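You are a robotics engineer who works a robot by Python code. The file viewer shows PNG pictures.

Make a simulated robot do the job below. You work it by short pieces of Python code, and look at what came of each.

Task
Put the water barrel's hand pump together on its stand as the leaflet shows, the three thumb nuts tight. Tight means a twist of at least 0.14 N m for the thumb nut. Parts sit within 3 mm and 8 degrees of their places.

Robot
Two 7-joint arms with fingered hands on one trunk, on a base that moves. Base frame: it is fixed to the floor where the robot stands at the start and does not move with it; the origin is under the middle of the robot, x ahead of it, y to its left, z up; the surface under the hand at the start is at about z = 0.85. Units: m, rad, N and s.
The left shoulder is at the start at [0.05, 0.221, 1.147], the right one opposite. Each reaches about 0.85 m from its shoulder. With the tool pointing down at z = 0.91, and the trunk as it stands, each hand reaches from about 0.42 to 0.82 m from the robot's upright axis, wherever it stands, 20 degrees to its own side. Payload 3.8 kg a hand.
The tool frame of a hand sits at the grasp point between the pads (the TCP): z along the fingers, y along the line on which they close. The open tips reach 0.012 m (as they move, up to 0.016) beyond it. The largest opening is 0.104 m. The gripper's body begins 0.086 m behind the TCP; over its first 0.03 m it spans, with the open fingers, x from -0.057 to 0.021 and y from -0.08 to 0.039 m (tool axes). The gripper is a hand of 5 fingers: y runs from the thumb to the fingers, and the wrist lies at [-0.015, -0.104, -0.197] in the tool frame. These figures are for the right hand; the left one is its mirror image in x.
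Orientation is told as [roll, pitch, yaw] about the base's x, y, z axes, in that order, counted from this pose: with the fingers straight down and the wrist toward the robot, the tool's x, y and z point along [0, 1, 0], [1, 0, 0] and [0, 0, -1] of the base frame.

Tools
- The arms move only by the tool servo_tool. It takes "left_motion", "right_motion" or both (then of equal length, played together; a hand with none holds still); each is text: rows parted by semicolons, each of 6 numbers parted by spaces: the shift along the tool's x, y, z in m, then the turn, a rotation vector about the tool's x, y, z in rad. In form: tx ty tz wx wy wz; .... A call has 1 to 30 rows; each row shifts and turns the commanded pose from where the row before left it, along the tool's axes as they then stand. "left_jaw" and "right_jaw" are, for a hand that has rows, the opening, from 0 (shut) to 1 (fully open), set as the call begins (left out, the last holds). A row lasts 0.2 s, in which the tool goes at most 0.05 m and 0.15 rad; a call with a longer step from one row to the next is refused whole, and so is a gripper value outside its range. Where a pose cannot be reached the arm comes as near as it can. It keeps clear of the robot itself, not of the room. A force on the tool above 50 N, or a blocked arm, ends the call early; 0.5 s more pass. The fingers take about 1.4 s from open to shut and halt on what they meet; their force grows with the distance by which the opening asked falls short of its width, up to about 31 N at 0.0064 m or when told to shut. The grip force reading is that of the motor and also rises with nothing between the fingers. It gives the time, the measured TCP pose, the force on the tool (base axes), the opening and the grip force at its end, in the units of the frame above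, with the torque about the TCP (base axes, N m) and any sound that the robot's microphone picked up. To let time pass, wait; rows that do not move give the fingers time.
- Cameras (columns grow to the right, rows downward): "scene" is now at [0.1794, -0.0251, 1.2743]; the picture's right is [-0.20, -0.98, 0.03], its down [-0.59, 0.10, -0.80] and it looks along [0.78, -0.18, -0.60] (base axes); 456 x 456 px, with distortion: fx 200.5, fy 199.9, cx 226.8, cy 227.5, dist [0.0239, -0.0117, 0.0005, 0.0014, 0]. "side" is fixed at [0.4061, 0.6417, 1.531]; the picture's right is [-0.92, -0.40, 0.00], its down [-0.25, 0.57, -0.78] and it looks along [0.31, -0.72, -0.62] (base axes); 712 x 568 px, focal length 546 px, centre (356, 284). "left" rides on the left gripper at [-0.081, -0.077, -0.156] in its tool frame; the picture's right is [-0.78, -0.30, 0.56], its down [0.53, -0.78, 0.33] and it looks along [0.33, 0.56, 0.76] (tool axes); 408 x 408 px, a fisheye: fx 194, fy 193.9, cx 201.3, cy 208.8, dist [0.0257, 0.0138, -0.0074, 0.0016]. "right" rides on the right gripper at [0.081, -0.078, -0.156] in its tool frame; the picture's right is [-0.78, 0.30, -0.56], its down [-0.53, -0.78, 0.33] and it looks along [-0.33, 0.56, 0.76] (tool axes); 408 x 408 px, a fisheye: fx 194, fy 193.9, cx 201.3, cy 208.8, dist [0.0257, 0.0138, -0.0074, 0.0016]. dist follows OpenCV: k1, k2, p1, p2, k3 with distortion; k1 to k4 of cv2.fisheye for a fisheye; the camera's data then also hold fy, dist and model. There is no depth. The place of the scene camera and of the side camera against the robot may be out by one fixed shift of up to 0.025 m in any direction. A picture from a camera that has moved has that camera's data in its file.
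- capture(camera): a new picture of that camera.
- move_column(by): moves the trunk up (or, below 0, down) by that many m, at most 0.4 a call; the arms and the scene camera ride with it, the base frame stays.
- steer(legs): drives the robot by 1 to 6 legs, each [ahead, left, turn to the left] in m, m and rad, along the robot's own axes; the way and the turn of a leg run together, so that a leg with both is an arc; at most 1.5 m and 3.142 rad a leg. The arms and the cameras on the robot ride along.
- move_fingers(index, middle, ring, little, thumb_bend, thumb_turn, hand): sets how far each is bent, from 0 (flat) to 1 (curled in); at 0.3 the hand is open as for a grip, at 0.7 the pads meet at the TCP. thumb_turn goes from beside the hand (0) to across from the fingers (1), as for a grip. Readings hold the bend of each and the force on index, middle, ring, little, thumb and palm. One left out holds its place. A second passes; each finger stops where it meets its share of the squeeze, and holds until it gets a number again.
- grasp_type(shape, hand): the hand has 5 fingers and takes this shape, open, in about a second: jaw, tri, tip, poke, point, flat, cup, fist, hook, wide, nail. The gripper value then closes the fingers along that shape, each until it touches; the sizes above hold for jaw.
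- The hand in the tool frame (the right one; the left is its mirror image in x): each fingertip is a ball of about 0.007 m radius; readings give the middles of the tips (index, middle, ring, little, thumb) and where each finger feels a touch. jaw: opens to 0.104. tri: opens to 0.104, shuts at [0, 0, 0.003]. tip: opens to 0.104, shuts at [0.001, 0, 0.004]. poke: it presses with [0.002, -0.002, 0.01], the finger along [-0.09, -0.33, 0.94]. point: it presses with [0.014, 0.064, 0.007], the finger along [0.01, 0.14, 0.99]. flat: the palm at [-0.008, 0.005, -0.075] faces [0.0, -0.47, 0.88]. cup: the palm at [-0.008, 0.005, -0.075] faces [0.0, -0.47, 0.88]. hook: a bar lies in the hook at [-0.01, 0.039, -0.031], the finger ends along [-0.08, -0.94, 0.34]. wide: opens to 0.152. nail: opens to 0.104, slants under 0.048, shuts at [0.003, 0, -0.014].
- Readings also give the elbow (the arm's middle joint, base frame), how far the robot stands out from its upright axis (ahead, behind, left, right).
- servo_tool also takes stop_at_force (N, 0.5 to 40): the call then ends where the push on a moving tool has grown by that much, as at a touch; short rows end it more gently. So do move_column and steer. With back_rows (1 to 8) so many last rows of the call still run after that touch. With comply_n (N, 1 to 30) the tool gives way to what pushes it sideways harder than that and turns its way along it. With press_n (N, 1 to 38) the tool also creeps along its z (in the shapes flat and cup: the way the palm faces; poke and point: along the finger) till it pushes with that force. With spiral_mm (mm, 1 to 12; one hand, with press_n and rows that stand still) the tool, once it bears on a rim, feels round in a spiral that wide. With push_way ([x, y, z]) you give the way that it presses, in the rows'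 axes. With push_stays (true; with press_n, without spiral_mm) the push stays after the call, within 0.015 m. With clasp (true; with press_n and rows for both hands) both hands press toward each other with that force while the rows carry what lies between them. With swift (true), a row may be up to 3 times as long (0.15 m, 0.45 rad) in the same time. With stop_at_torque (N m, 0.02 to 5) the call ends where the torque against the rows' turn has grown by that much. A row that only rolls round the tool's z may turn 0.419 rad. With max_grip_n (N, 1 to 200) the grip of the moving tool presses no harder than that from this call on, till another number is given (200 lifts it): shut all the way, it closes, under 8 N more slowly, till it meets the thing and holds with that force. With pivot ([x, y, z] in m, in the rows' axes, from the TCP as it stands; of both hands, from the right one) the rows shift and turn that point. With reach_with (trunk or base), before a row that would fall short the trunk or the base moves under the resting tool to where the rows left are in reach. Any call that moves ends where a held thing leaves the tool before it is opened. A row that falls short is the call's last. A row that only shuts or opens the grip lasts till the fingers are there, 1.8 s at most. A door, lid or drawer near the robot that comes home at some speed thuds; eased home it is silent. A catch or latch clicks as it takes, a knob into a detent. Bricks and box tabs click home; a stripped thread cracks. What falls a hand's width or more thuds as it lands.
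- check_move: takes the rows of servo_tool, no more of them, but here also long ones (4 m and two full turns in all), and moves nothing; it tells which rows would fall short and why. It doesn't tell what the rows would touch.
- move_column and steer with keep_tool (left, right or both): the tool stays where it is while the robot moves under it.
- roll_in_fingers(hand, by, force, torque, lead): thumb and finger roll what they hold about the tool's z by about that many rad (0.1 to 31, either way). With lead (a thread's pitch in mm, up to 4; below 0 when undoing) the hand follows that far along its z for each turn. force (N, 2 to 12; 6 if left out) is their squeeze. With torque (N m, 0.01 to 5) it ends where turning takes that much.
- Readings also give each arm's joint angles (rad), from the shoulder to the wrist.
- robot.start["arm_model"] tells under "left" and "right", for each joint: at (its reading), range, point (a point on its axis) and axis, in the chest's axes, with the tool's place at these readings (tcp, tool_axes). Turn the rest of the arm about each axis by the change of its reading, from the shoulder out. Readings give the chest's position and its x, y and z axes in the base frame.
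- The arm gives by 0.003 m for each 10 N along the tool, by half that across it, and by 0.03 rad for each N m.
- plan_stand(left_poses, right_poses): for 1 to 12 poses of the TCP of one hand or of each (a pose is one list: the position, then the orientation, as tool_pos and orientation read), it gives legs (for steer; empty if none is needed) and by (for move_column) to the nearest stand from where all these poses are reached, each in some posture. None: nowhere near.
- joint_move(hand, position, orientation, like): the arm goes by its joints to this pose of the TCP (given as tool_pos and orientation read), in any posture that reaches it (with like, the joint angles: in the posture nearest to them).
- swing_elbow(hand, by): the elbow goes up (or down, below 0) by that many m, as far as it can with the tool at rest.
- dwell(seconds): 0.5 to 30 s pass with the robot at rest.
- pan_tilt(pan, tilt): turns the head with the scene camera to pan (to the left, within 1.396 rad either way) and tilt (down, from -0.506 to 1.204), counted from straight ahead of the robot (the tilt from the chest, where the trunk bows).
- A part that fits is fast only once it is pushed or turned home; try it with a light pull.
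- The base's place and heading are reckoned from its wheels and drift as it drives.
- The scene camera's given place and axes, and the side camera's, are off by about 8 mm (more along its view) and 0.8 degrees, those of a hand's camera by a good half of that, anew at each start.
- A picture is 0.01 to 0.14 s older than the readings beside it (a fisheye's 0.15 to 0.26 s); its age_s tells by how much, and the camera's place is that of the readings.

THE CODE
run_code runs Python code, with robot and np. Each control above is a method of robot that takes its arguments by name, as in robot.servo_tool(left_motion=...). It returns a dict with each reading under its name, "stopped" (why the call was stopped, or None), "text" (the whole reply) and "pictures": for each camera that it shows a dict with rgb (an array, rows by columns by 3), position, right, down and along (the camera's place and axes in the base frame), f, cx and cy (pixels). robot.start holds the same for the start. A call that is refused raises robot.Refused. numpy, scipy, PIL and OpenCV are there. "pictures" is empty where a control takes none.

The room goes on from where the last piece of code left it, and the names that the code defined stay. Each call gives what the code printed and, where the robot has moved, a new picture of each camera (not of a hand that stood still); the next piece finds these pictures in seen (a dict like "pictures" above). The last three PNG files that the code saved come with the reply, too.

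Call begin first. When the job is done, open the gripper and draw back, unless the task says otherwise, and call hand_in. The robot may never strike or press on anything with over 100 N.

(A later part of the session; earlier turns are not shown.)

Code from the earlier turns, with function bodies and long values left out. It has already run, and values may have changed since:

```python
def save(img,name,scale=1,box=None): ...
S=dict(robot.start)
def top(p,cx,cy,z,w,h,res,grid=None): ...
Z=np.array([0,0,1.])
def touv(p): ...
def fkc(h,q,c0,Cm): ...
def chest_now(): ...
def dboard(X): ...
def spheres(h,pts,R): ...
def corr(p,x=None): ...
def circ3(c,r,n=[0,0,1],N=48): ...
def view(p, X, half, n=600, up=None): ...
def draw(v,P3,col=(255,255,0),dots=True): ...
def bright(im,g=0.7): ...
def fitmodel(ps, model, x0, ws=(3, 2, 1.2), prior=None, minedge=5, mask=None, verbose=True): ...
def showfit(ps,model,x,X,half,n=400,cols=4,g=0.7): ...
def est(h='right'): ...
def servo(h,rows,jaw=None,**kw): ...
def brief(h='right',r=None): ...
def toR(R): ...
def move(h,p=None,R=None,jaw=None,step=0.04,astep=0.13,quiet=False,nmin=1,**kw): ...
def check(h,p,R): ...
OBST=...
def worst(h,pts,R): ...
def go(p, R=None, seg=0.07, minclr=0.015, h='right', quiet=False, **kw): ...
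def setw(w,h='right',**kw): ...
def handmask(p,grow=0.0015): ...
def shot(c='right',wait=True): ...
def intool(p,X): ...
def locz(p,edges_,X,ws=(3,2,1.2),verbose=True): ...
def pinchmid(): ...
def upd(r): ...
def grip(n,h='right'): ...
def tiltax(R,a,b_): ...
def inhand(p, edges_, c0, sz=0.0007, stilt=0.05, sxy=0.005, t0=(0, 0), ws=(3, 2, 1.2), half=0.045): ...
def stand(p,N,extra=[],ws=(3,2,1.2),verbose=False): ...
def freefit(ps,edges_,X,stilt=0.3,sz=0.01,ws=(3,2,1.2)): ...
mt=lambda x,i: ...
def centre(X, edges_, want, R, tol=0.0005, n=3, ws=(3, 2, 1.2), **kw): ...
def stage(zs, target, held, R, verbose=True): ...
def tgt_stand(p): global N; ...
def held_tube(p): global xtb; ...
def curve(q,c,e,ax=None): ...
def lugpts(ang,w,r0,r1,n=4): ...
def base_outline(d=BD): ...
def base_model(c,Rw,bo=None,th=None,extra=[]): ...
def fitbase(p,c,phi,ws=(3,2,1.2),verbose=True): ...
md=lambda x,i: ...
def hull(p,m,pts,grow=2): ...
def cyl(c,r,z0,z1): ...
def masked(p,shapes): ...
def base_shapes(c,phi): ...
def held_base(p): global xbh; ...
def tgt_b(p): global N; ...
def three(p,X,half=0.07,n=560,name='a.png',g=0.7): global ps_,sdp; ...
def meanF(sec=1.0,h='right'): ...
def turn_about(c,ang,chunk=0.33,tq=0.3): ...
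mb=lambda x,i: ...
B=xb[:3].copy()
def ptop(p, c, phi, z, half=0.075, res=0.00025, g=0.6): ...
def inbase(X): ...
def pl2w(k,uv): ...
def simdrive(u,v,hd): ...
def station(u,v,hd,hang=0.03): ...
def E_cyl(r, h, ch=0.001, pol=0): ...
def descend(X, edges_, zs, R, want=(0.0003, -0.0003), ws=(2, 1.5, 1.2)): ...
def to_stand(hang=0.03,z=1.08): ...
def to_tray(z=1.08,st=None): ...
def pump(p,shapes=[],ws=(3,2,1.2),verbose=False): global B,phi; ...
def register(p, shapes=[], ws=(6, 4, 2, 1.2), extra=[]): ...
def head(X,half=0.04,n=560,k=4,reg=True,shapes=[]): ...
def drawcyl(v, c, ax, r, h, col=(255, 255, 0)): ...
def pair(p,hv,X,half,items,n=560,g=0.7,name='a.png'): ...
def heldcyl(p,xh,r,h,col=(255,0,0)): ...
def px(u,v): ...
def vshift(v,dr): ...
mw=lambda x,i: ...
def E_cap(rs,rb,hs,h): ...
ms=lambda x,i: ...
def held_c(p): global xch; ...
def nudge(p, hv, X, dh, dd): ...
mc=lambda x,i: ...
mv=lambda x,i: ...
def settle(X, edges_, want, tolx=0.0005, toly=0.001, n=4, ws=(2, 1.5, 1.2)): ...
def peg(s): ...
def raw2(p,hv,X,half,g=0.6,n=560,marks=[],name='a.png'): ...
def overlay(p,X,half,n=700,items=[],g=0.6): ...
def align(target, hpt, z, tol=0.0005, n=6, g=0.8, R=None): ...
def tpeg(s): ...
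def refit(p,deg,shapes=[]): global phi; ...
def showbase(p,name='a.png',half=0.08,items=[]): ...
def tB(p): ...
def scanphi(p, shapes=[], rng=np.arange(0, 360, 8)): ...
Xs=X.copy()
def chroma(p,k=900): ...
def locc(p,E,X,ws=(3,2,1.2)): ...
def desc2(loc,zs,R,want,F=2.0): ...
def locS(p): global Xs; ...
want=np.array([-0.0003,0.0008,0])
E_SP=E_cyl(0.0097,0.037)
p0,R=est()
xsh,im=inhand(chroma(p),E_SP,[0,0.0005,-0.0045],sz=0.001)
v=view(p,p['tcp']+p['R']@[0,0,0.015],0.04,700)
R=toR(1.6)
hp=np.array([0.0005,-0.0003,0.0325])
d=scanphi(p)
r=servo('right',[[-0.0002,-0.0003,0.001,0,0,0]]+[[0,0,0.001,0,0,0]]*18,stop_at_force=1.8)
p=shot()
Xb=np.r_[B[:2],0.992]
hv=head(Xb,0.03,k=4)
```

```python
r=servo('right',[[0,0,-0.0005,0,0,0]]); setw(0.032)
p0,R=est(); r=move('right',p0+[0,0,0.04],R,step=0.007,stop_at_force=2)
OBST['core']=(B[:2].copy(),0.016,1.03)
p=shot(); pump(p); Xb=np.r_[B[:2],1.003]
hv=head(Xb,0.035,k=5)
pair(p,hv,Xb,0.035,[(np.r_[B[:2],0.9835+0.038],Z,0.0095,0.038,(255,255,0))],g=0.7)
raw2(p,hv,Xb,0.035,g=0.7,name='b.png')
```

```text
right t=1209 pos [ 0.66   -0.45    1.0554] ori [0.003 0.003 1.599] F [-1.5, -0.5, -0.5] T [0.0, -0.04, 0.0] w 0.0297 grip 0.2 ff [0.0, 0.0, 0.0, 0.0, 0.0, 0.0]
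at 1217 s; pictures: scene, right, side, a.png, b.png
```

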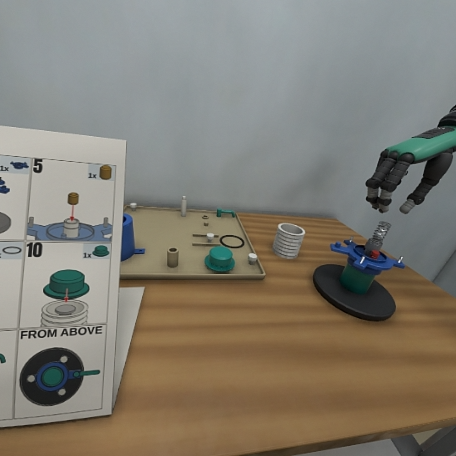

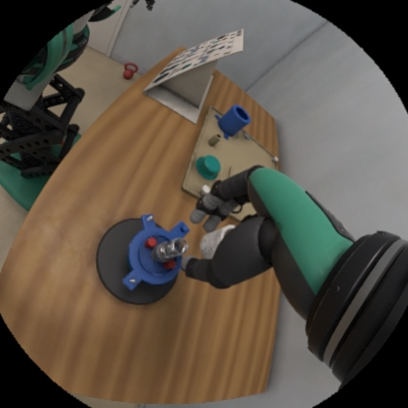

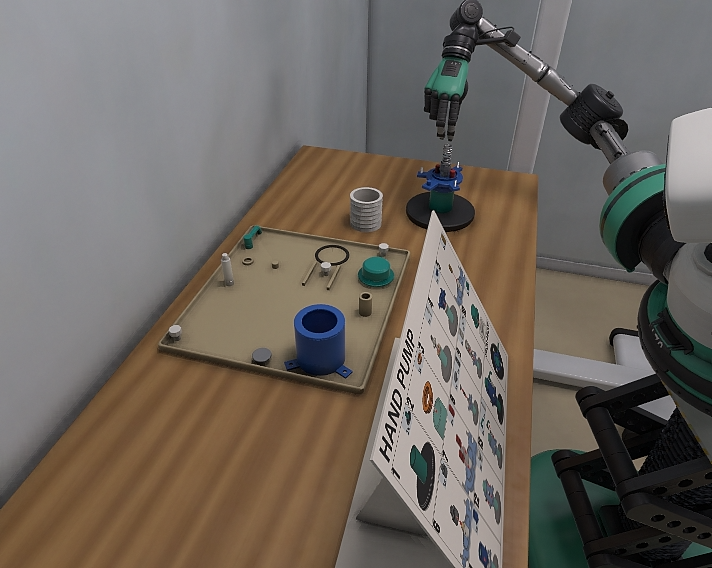

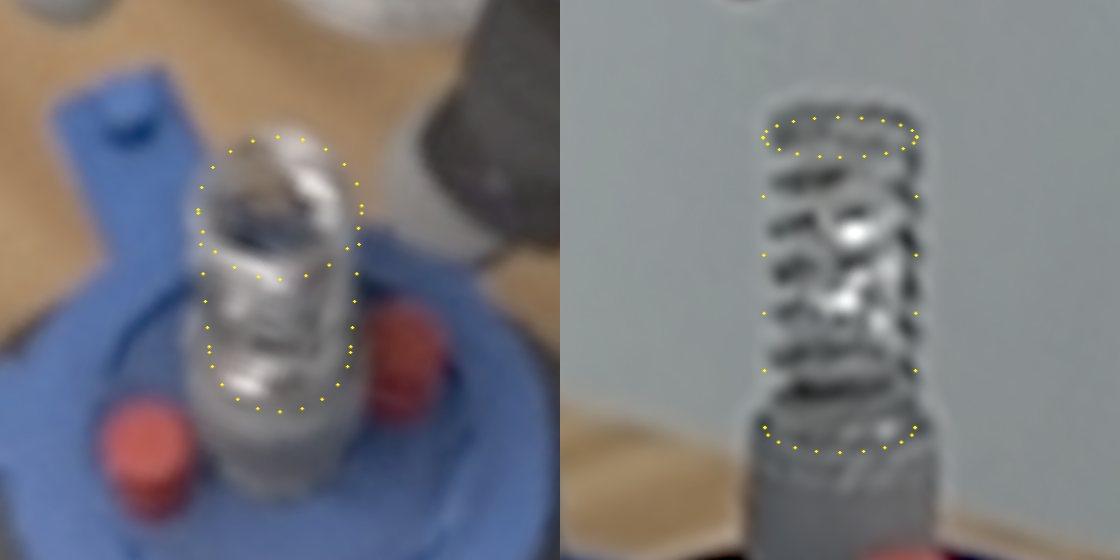

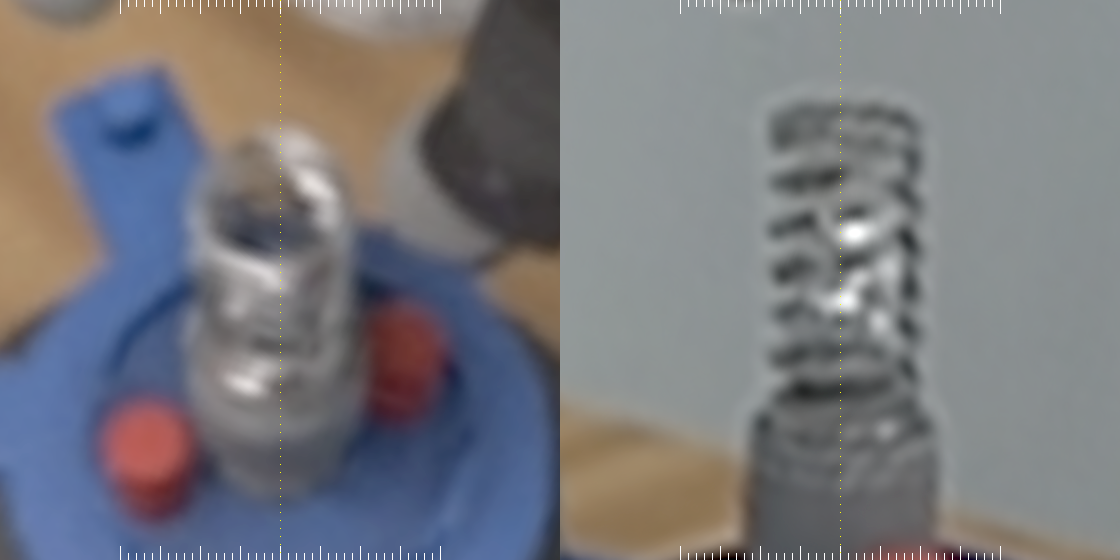

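```python
go([0.70,-0.40,1.09],1.2)
to_tray(z=1.09)
R=toR(1.0)
go([0.79,0.03,1.03],R)
go([0.81,0.12,0.99],R)
p=shot()
save(top(corr(p),0.77,0.11,0.866,0.18,0.2,0.00025,grid=0.02),'a.png')
sdp=shot('side',False); Xd=np.array([0.79,0.126,0.864])
save(bright(np.hstack([view(p,Xd,0.04,600)['rgb'],view(sdp,Xd,0.04,600)['rgb']])),'b.png')
```

```text
at [ 0.6992 -0.4     1.0901] [ 0.004 -0.005  1.204] clr ('pole', 6, 0.145) q [0.148, 1.911, 0.614, 1.251, 2.279, -1.627, -0.75]
sim ('core', 6, 0.112) tcp ends [ 0.7351 -0.0604  1.0905] nearest pump 0.133
base [ 0.0414 -0.1909] 40.27329992465922 None [0.592, 0.376, 0.68, 0.548]
right q [0.251, 2.018, 0.496, 1.566, 1.957, -1.321, 0.15] elbow uv [ 0.453 -0.471] z 1.151 clr ('core', 6, 0.11) chest z 1.0255
at [0.7891 0.028  1.0292] [0.007 0.001 1.   ] clr ('board', 17, 0.09) q [-0.185, 2.196, 0.609, 1.325, 2.115, -1.066, -0.023]
at [0.8109 0.1216 0.9897] [-0.002  0.001  1.   ] clr ('board', 10, 0.08) q [-0.522, 2.449, 0.723, 1.023, 2.225, -0.967, -0.059]
at 1229 s; pictures: scene, right, left, side, a.png, b.png
```

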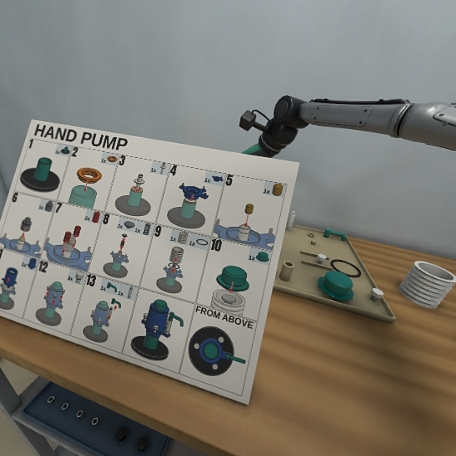

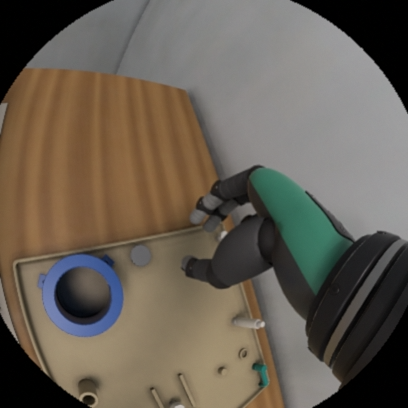

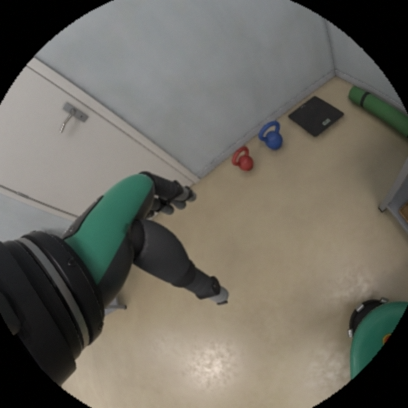

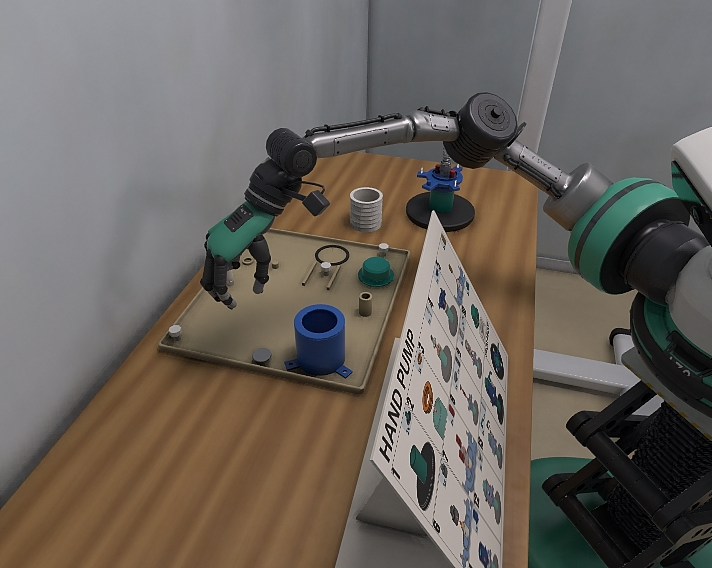

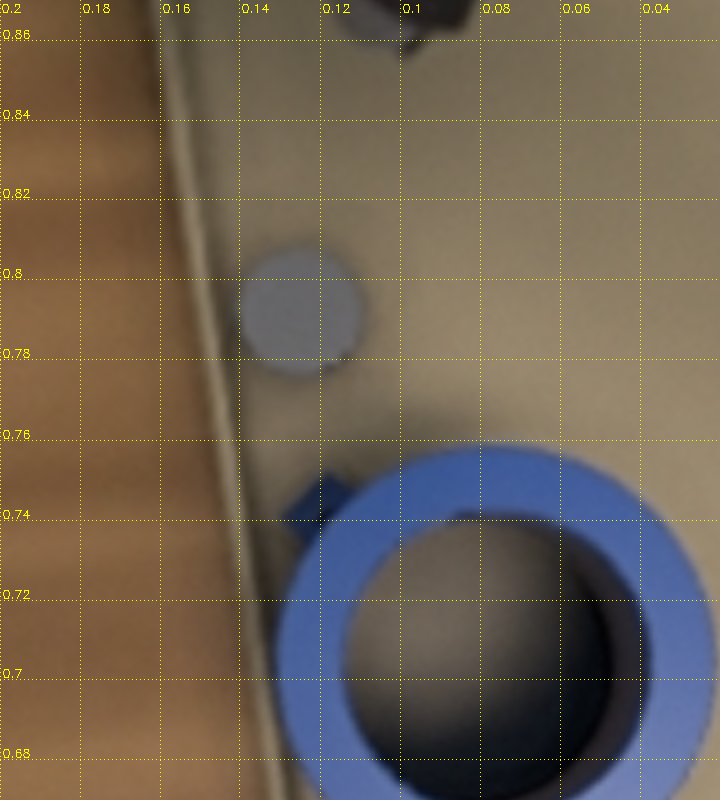

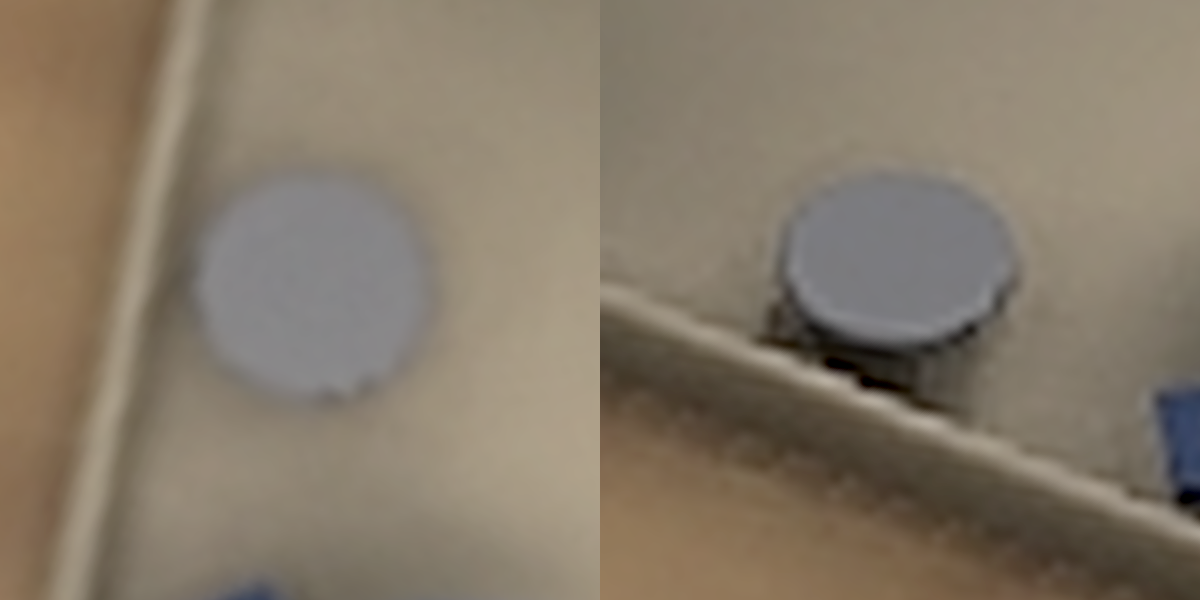

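```python
pA=p
go([0.83,0.10,0.965],1.25)
pB=shot()
go([0.80,0.135,0.99],0.5)
pC=shot()
def mD(x,i): return [(x[:3],Z,[('c',0,x[3],-180,180,0,24)])]
x=fitmodel([chroma(q) for q in(pA,pB,pC)],mD,np.array([0.792,0.125,0.868,0.0153]),ws=(3,2,1.2)); print(x)
save(showfit([pA,pB,pC],mD,x,x[:3],0.03,400),'a.png'); xD=x.copy()
for yaw in(0.3,0.1,0,-0.1,-0.25):
    print(yaw,[check('right',[0.792,0.125,z],toR(yaw))[:100] for z in(0.97,0.872)])
```

```text
at [0.8292 0.1007 0.9657] [-0.004 -0.002  1.252] clr ('board', 10, 0.108) q [-0.658, 2.375, 0.859, 0.894, 2.339, -1.049, -0.476]
at [0.7998 0.1354 0.9902] [ 0.002 -0.001  0.499] clr ('board', 11, 0.044) q [-0.545, 2.477, 0.852, 1.14, 1.744, -1.098, 0.73]
fit [0.791  0.1251 0.8699 0.0156] n 72 med 0.14
[0.791  0.1251 0.8699 0.0156]
0.3 ['every row is in reach', 'every row is in reach']
0.1 ['every row is in reach', 'every row is in reach']
0 ['every row is in reach', 'every row is in reach']
-0.1 ['every row is in reach', 'every row is in reach']
-0.25 ['every row is in reach', 'every row is in reach']
at 1235 s; pictures: scene, right, side, a.png
```

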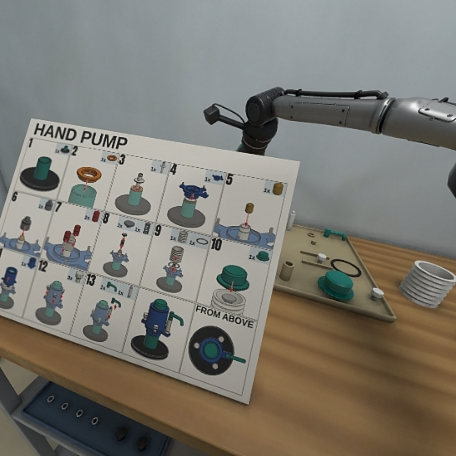

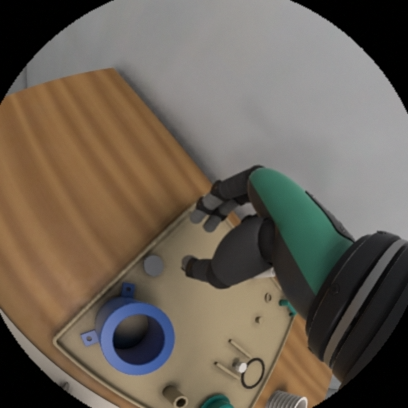

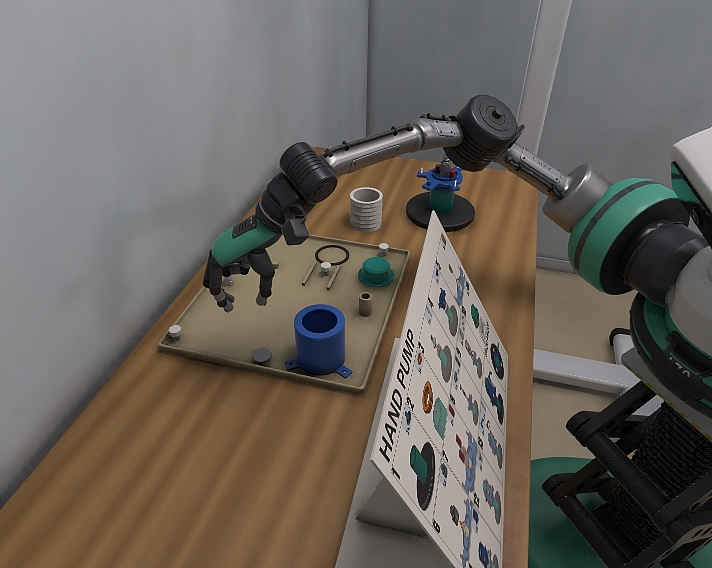

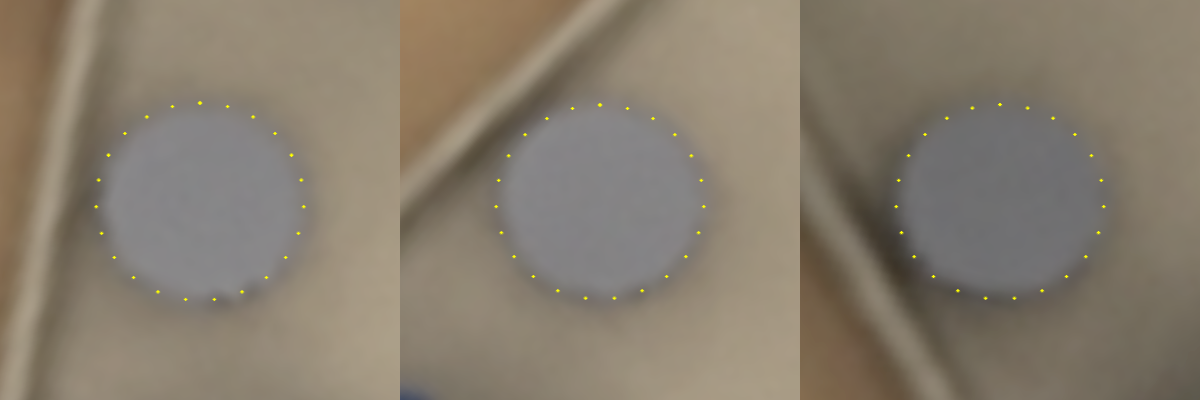

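```python
setw(0.04)
for yaw,z in((0.45,0.955),(0.3,0.95),(0.15,0.945),(0.0,0.94)):
    go([0.797,0.125,z],yaw,minclr=0.012)
p=shot(); sdp=shot('side',False); ps_=shot('scene',False); print(S['right_fingertips'])
save(bright(np.hstack([view(p,[0.77,0.115,0.9],0.08,600)['rgb'],view(sdp,[0.72,0.08,1.0],0.22,600)['rgb']])),'b.png')
```

```text
at [0.797  0.1245 0.9552] [ 0.003 -0.001  0.455] clr ('board', 11, 0.038) q [-0.534, 2.428, 0.794, 1.262, 1.674, -1.049, 0.853]
at [0.7968 0.1249 0.9495] [-0.003  0.002  0.296] clr ('board', 11, 0.027) q [-0.599, 2.443, 0.876, 1.248, 1.56, -1.162, 1.042]
at [0.7975 0.1257 0.9453] [-0.001  0.002  0.152] clr ('board', 11, 0.024) q [-0.632, 2.468, 0.92, 1.222, 1.503, -1.255, 1.183]
at [0.797  0.1247 0.9396] [ 0.001  0.002 -0.001] clr ('board', 10, 0.014) q [-0.721, 2.492, 0.997, 1.18, 1.426, -1.356, 1.33]
[[0.0085, 0.0274, 0.0051], [-0.0093, 0.0267, 0.0033], [-0.0247, -0.0073, -0.0563], [-0.0367, -0.009, -0.0626], [-0.0014, -0.0284, 0.0032]]
at 1239 s; pictures: scene, right, side, b.png
```

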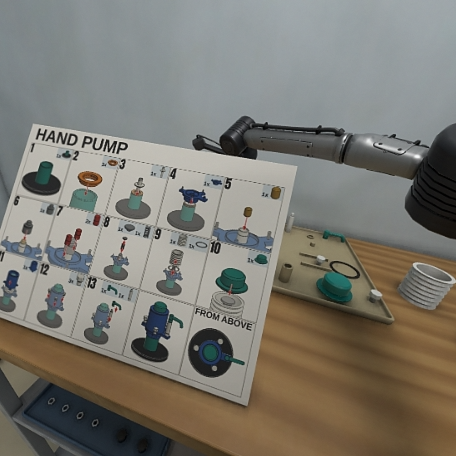

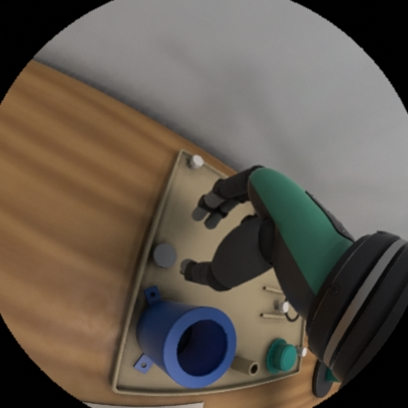

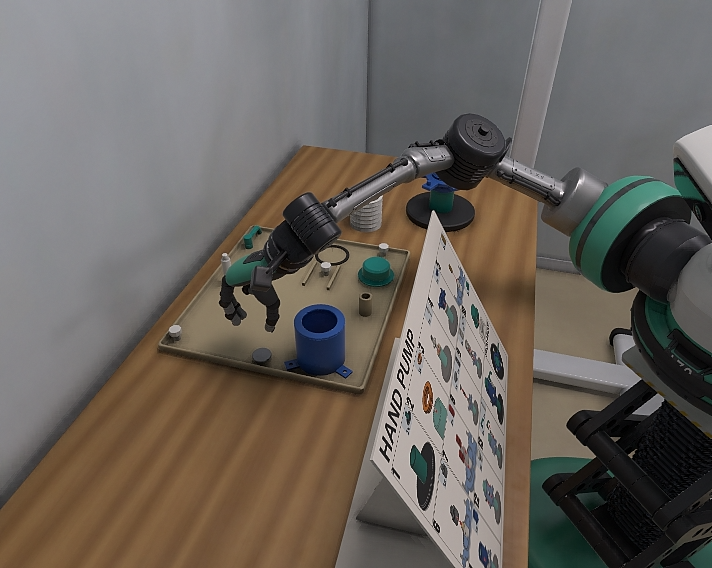

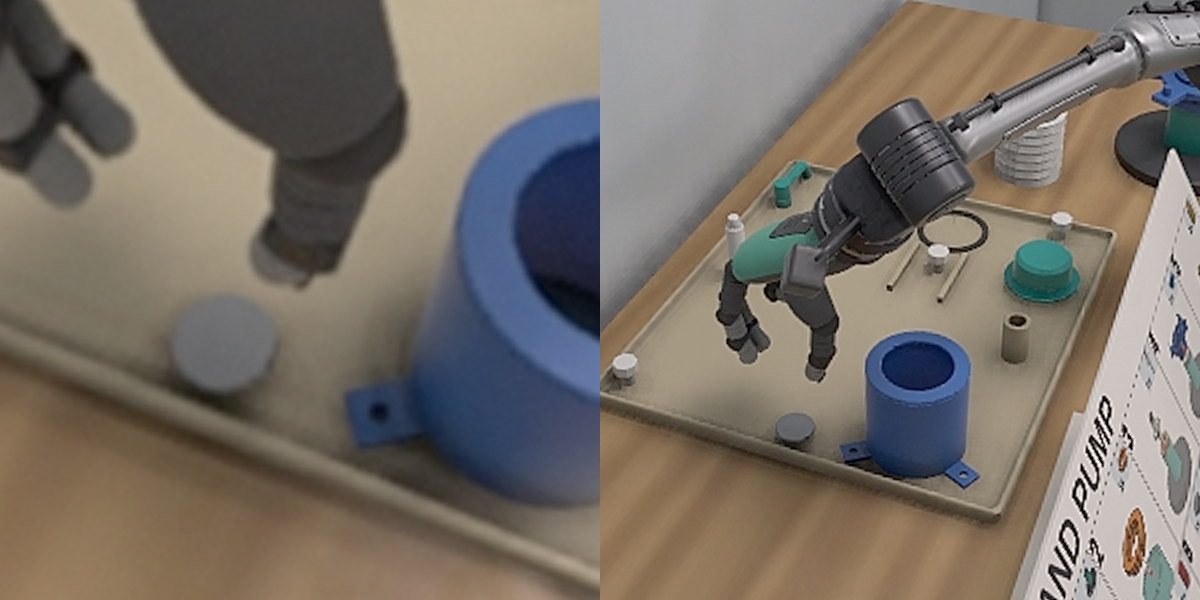

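```python
pts,Rr=fkc('right',S['right_joint angles'],*chest_now()); Xsph,rs=spheres('right',pts,Rr)
for i in range(4,18): print(i,np.round(touv(Xsph[i:i+1])[0],3),round(Xsph[i,2],3),rs[i],np.round(dboard(Xsph[i:i+1])-rs[i],3))
upd(robot.pan_tilt(pan=-0.5,tilt=0.1)); ps_=shot('scene')
v1=view(ps_,Xsph[10],0.15,700); v2=view(sdp,Xsph[10],0.2,700)
for v in(v1,v2):
    for i in range(6,14):
        d=Xsph[i]-v['position']; draw(v,circ3(Xsph[i],rs[i],d/np.linalg.norm(d),30))
save(np.hstack([v1['rgb'],v2['rgb']]),'a.png')
```

```text
4 [ 0.475 -0.28 ] 1.11 0.05 [0.143]
5 [ 0.528 -0.276] 1.133 0.05 [0.13]
6 [ 0.528 -0.276] 1.133 0.07 [0.11]
7 [ 0.546 -0.248] 1.134 0.045 [0.105]
8 [ 0.568 -0.212] 1.134 0.045 [0.067]
9 [ 0.59  -0.176] 1.135 0.045 [0.034]
10 [ 0.612 -0.14 ] 1.136 0.045 [0.014]
11 [ 0.635 -0.104] 1.136 0.045 [0.021]
12 [ 0.657 -0.068] 1.137 0.045 [0.044]
13 [ 0.679 -0.032] 1.137 0.045 [0.067]
14 [0.701 0.004] 1.138 0.045 [0.09]
15 [0.701 0.004] 1.138 0.06 [0.075]
16 [ 0.734 -0.001] 1.094 0.05 [0.122]
17 [0.742 0.095] 1.106 0.028 [0.152]
at 1241 s; pictures: scene, side, a.png
```

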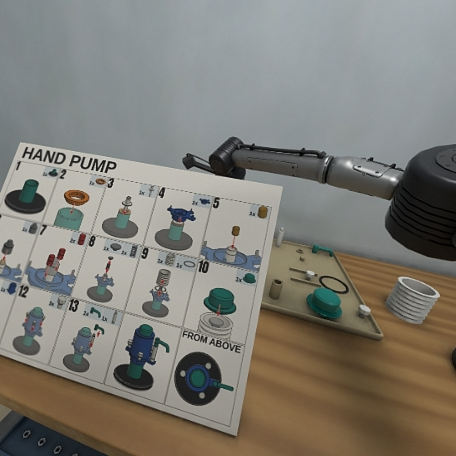

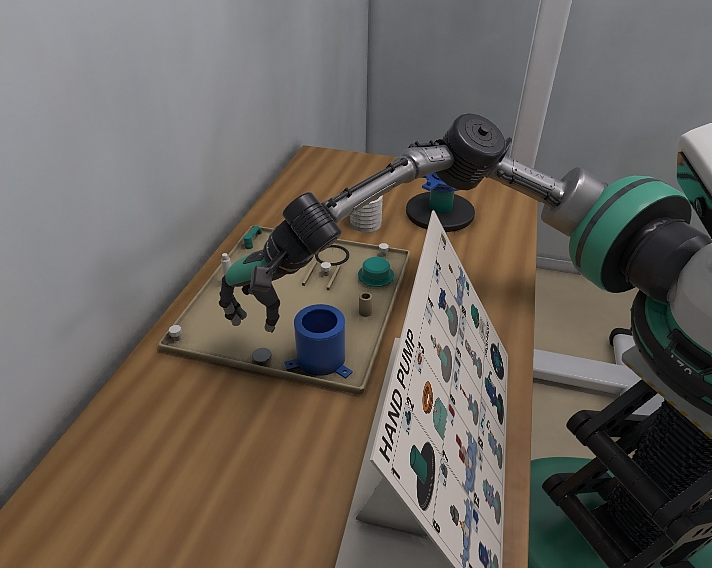

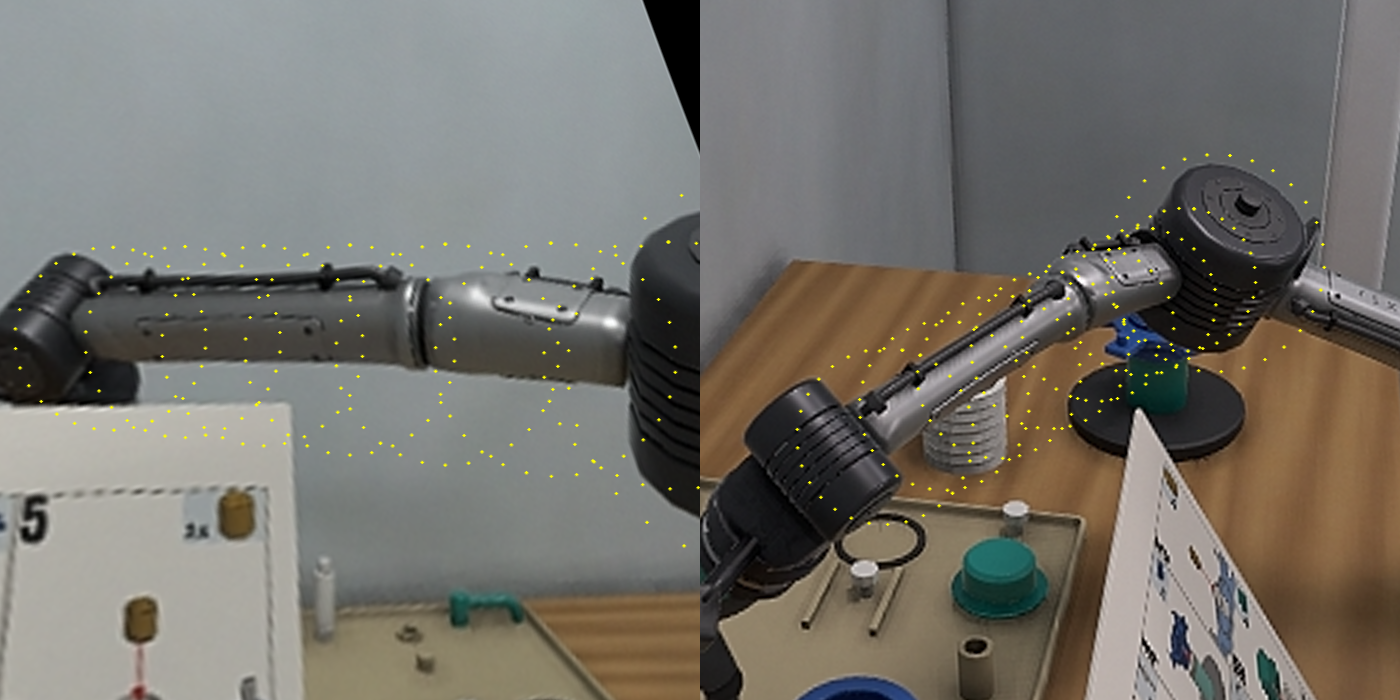

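```python
E_D=[('c',0,0.0156,-180,180,0,30)]
Xd=np.array([0.791,0.1251,0.870])
def locD(p):
    global Xd
    Xd,m=locc(p,E_D,Xd); return Xd
R=toR(0.0); want=np.array([-0.0003,0.0003,0])
setw(0.039)
X,p=desc2(locD,[0.925,0.91,0.895],R,want[:2])
print(worst('right',*fkc('right',S['right_joint angles'],*chest_now())),S['right_joint angles'],S['right_fingertips'])
sdp=shot('side',False)
v1=view(p,[0.77,0.115,0.89],0.07,650); v2=view(sdp,[0.76,0.11,0.91],0.08,650)
for v in(v1,v2): v['rgb']=bright(v['rgb']); draw(v,circ3(Xd,0.0156))
save(np.hstack([v1['rgb'],v2['rgb']]),'a.png')
```

```text
z 0.9395 off mm [ 1.7 -7.3]
  z 0.9246 off mm [0.3 0.4]
  z 0.9102 off mm [ 0.2 -0.4]
  z 0.8953 off mm [-0.1 -0.6]
('board', 10, 0.018) [-0.759, 2.477, 0.962, 1.253, 1.391, -1.3, 1.419] [[0.0085, 0.0274, 0.0051], [-0.0094, 0.0257, 0.0041], [-0.0247, -0.0073, -0.0563], [-0.0367, -0.009, -0.0626], [-0.0014, -0.0284, 0.0032]]
at 1247 s; pictures: scene, right, side, a.png
```

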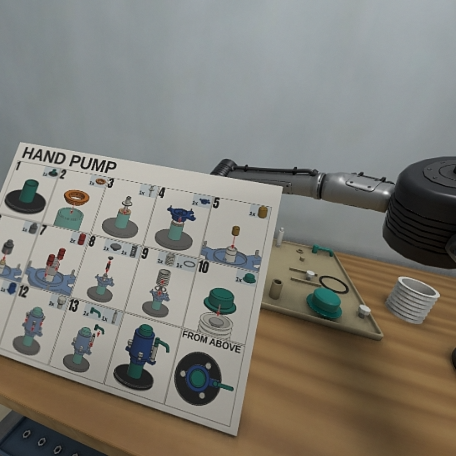

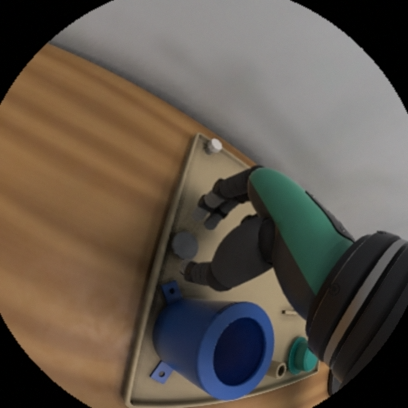

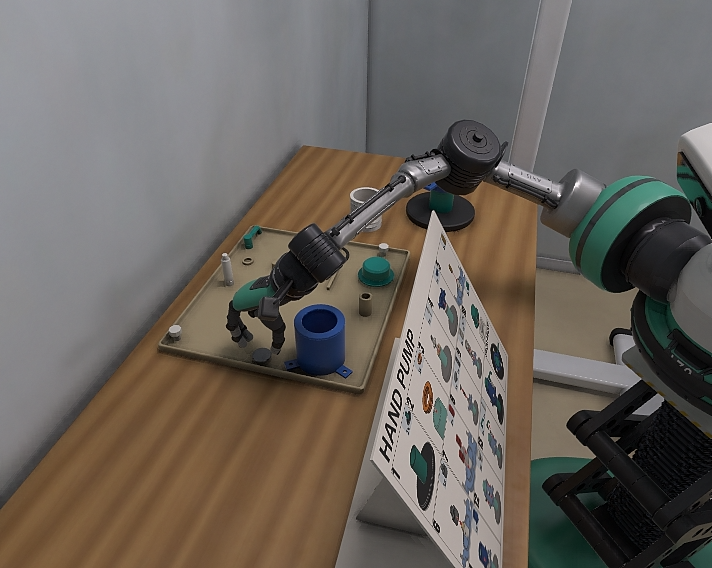

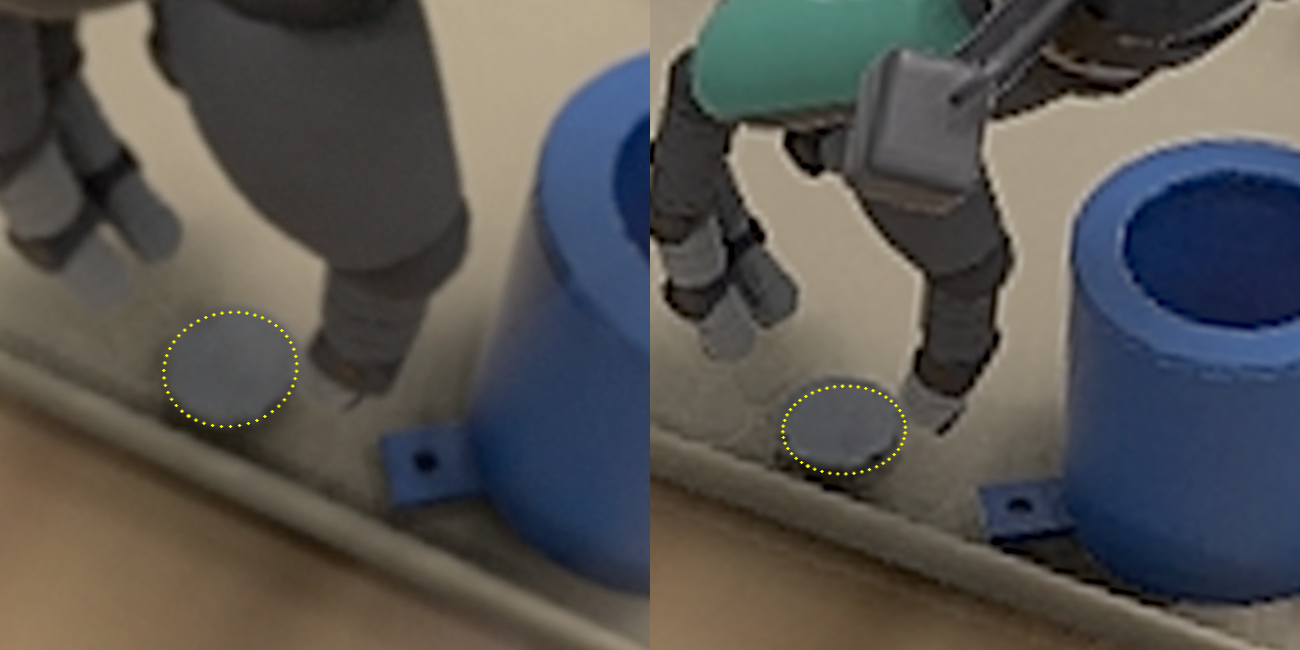

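```python
pD=p
X,p=desc2(locD,[0.883,0.8728],R,want[:2])
x=fitmodel([chroma(q) for q in(pA,pB,pC,pD,p)],mD,xD,ws=(3,2,1.2)); print(x, intool(p,x[:3]))
x2=fitmodel([chroma(p)],lambda x,i:[(x[:3],Z,[('c',0,0.0155,-180,180,0,36)])],x[:3],ws=(2,1.2)); print(intool(p,x2))
sdp=shot('side',False)
v1=view(p,Xd,0.04,650); v2=view(sdp,Xd,0.05,650)
for v in(v1,v2): v['rgb']=bright(v['rgb']); draw(v,circ3(Xd,0.0156))
save(np.hstack([v1['rgb'],v2['rgb']]),'a.png'); brief()
```

```text
z 0.8953 off mm [-0.2 -0.5]
  z 0.8828 off mm [-0.7  1. ]
  z 0.8730 off mm [ 0.8 -0.1]
fit [0.7913 0.1253 0.8676 0.0158] n 116 med 0.28
[0.7913 0.1253 0.8676 0.0158] [-0.0009  0.0017  0.0054]
fit [0.7885 0.1279 0.8723] n 36 med 0.27
[ 0.0016 -0.0011  0.0007]
right t=1250 pos [0.7896 0.1263 0.873 ] ori [-0.001 -0.001 -0.   ] F [0.6, -0.5, 0.4] T [-0.03, 0.02, 0.01] w 0.0377 grip 0.1 ff [0.0, 0.0, 0.0, 0.0, 0.0, 0.0]
at 1250 s; pictures: scene, right, side, a.png
```

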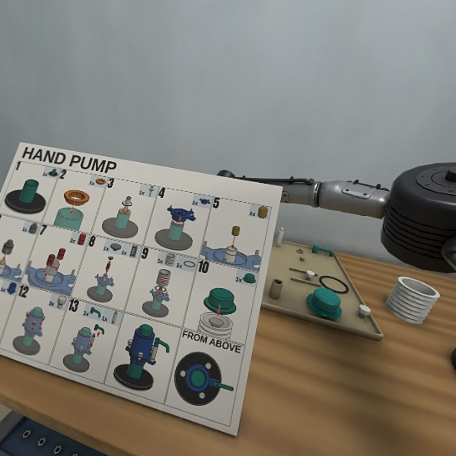

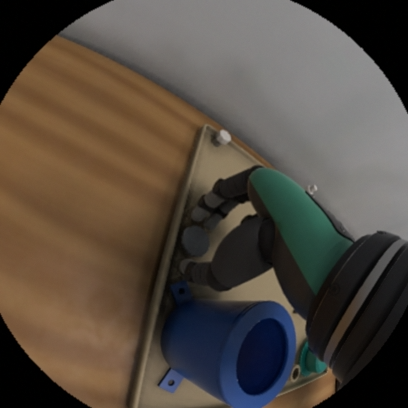

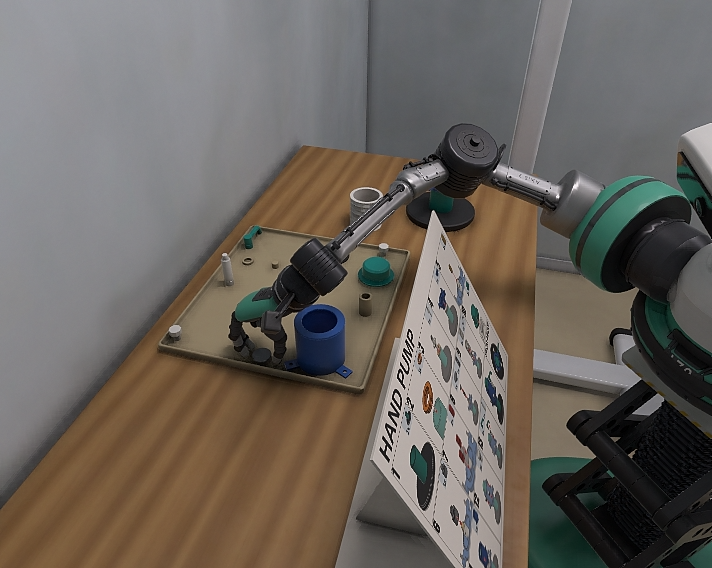

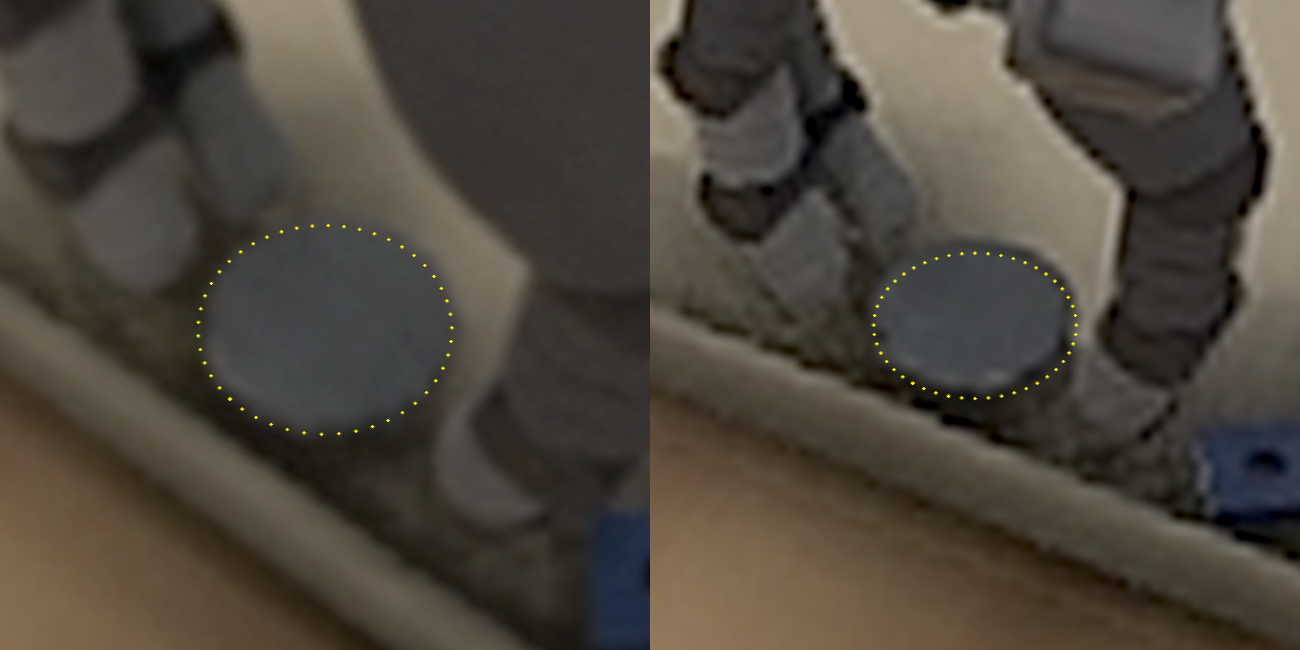

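```python
r=servo('right',[[0,0.0003,0.001,0,0,0],[0,0.0003,0.001,0,0,0]],stop_at_force=2); brief()
setw(0.034)
grip(3)
p=shot(); im1=view(p,Xd,0.04,500)['rgb']
p0,R=est(); r=move('right',p0+[0,0,0.02],R,step=0.004,stop_at_force=3); meanF(0.6); print(S.get('right_touch'),S['right_finger forces'])
p=shot(); sdp=shot('side',False); Xh=p['tcp']+p['R']@[0,0,0.004]
save(bright(np.hstack([im1,view(p,Xh,0.04,500)['rgb'],view(sdp,Xh,0.04,500)['rgb']])),'a.png')
```

```text
right t=1251 pos [0.7903 0.1263 0.871 ] ori [-0.001 -0.002 -0.   ] F [0.2, -0.3, -0.3] T [0.01, -0.01, 0.0] w 0.0377 grip 0.1 ff [0.0, 0.1, 0.1, 0.0, 0.0, 0.0]
grip w 0.0249 [0.9, 1.9, 0.0, 0.1, 2.8, 0.0] F [-0.3, -0.3, 0.5] touch [[0.0064, 0.015, 0.0039], [-0.0067, 0.0145, 0.004], None, None, [-0.0003, -0.0157, 0.0029]] tips [[0.0089, 0.0202, 0.0045], [-0.0086, 0.0202, 0.004], [0.0004, -0.022, 0.003]]
right t=1255 pos [0.7903 0.126  0.8909] ori [-0.001 -0.003 -0.   ] F [-2.1, -0.5, -0.2] T [0.0, -0.01, -0.01] w 0.0249 grip 3.1 ff [1.0, 1.9, 0.0, 0.0, 2.9, 0.0]
meanF [-0.25, 0.09, 0.16] T [-0.02, -0.02, 0.0] pos [0.7903, 0.1258, 0.8905]
[[0.0058, 0.0149, 0.0042], [-0.0067, 0.014, 0.0043], None, None, [-0.0003, -0.0155, 0.003]] [1.0, 1.9, 0.0, 0.1, 2.8, 0.0]
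at 1256 s; pictures: scene, right, side, a.png
```

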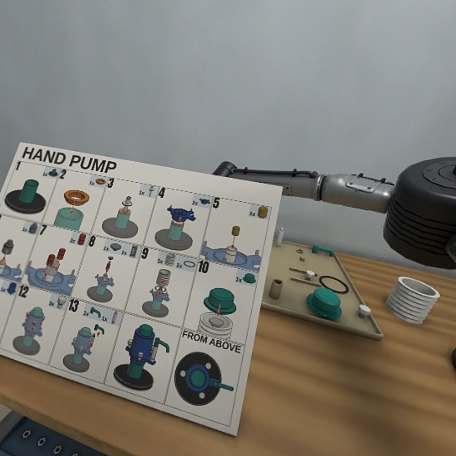

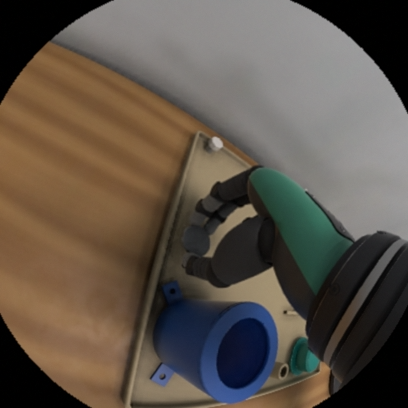

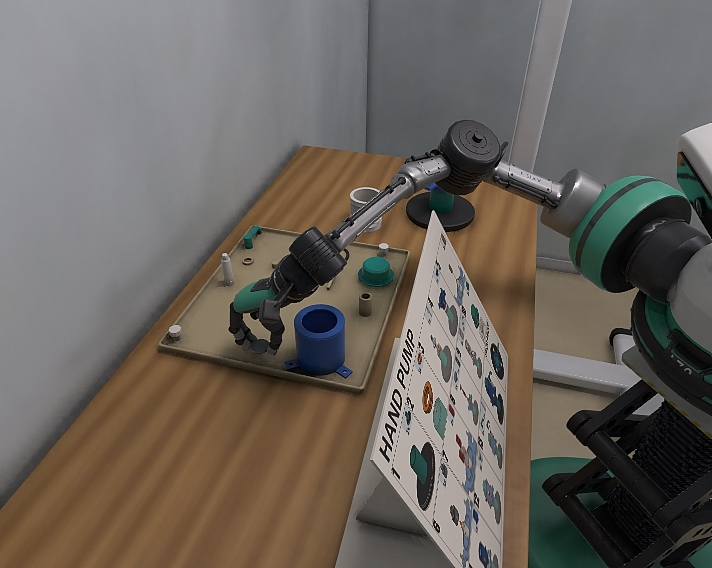

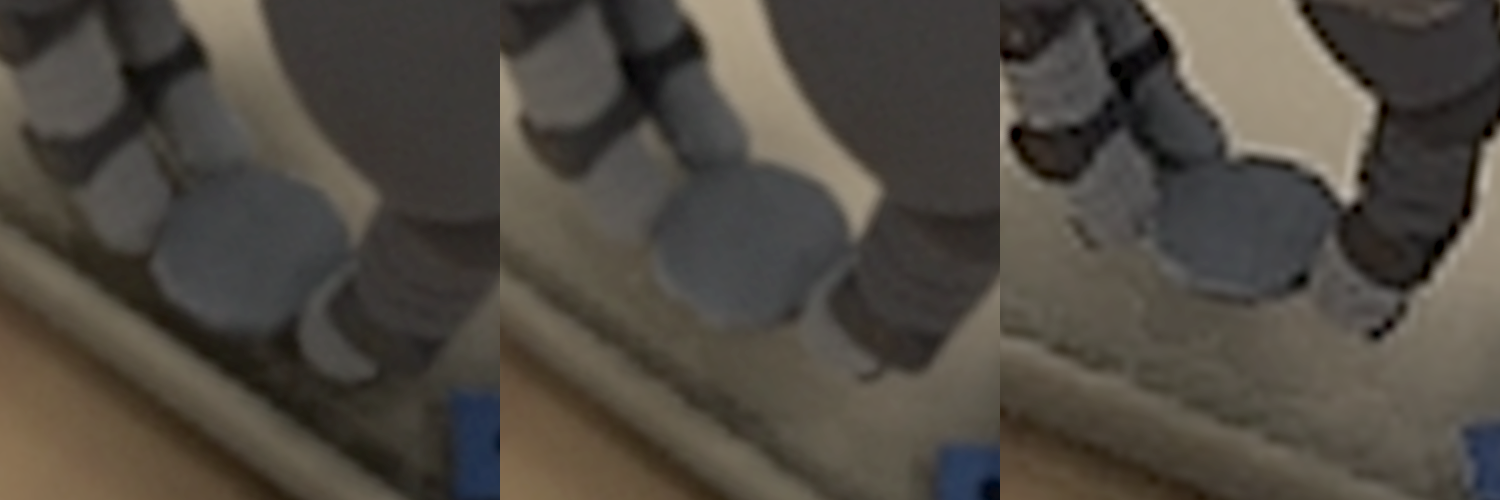

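```python
r=move('right',[0.796,0.125,0.94],R,step=0.008,stop_at_force=3)
go([0.80,0.12,0.97],0.35,minclr=0.005)
go([0.80,0.08,1.0],0.8,minclr=0.005)
print(S['right_finger forces'])
to_stand(hang=0.02,z=1.09)
R=toR(1.6); hp=np.array([-0.0002,-0.0001,0.014])
go(np.r_[(B-R@hp)[:2],1.07],R)
p=shot(); d=scanphi(p); refit(p,d)
p,e=stage([1.055,1.046],tB,lambda p:hp,R)
Xb=np.r_[B[:2],1.023]
hv=head(Xb,0.03,k=5)
raw2(p,hv,Xb,0.03,g=0.6); print(intool(p,Xb),S['right_finger forces'])
```

```text
right t=1259 pos [0.7965 0.1257 0.9397] ori [-0.001 -0.003 -0.   ] F [0.0, 0.0, 0.4] T [-0.02, 0.0, -0.02] w 0.0262 grip 3.1 ff [1.5, 1.9, 0.0, 0.1, 3.1, 0.0]
at [0.7987 0.12   0.9702] [ 0.002 -0.003  0.351] clr ('board', 11, 0.027) q [-0.651, 2.382, 1.03, 1.241, 1.492, -1.222, 0.953]
at [0.8006 0.0816 1.    ] [-0.002 -0.     0.809] clr ('board', 11, 0.07) q [-0.599, 2.201, 1.124, 1.258, 1.693, -1.164, 0.328]
[1.0, 2.7, 0.0, 0.0, 3.5, 0.0]
sim ('core', 6, 0.053) tcp ends [ 0.7236 -0.358   1.0874] nearest pump 0.111
base [ 0.0414 -0.1786] 15.177748497929164 None [0.581, 0.354, 0.68, 0.558]
right q [-0.213, 1.819, 1.166, 1.539, 1.696, -1.553, 0.152] elbow uv [ 0.321 -0.617] z 1.091 clr ('pole', 6, 0.146) chest z 1.0243
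at [ 0.6603 -0.4499  1.0699] [-0.006 -0.005  1.599] clr ('pole', 6, 0.14) q [-0.239, 1.777, 1.162, 1.173, 2.215, -1.974, -1.08]
fit [ 0.6589 -0.4525  1.2527] n 65 med 0.31
B [ 0.6589 -0.4525  0.9508] phi 71.77286076970881
  z 1.0701 err mm [-1.2 -2.6] tool [ 1.3 -2.5]
  z 1.0545 err mm [0.5 0.3] tool [-0.5  0.3]
  z 1.0461 err mm [-0.1  0.3] tool [0.1 0.3]
[-0.0002  0.0002  0.0231] [0.9, 2.6, 0.0, 0.0, 3.4, 0.0]
at 1284 s; pictures: scene, right, left, side, a.png
```

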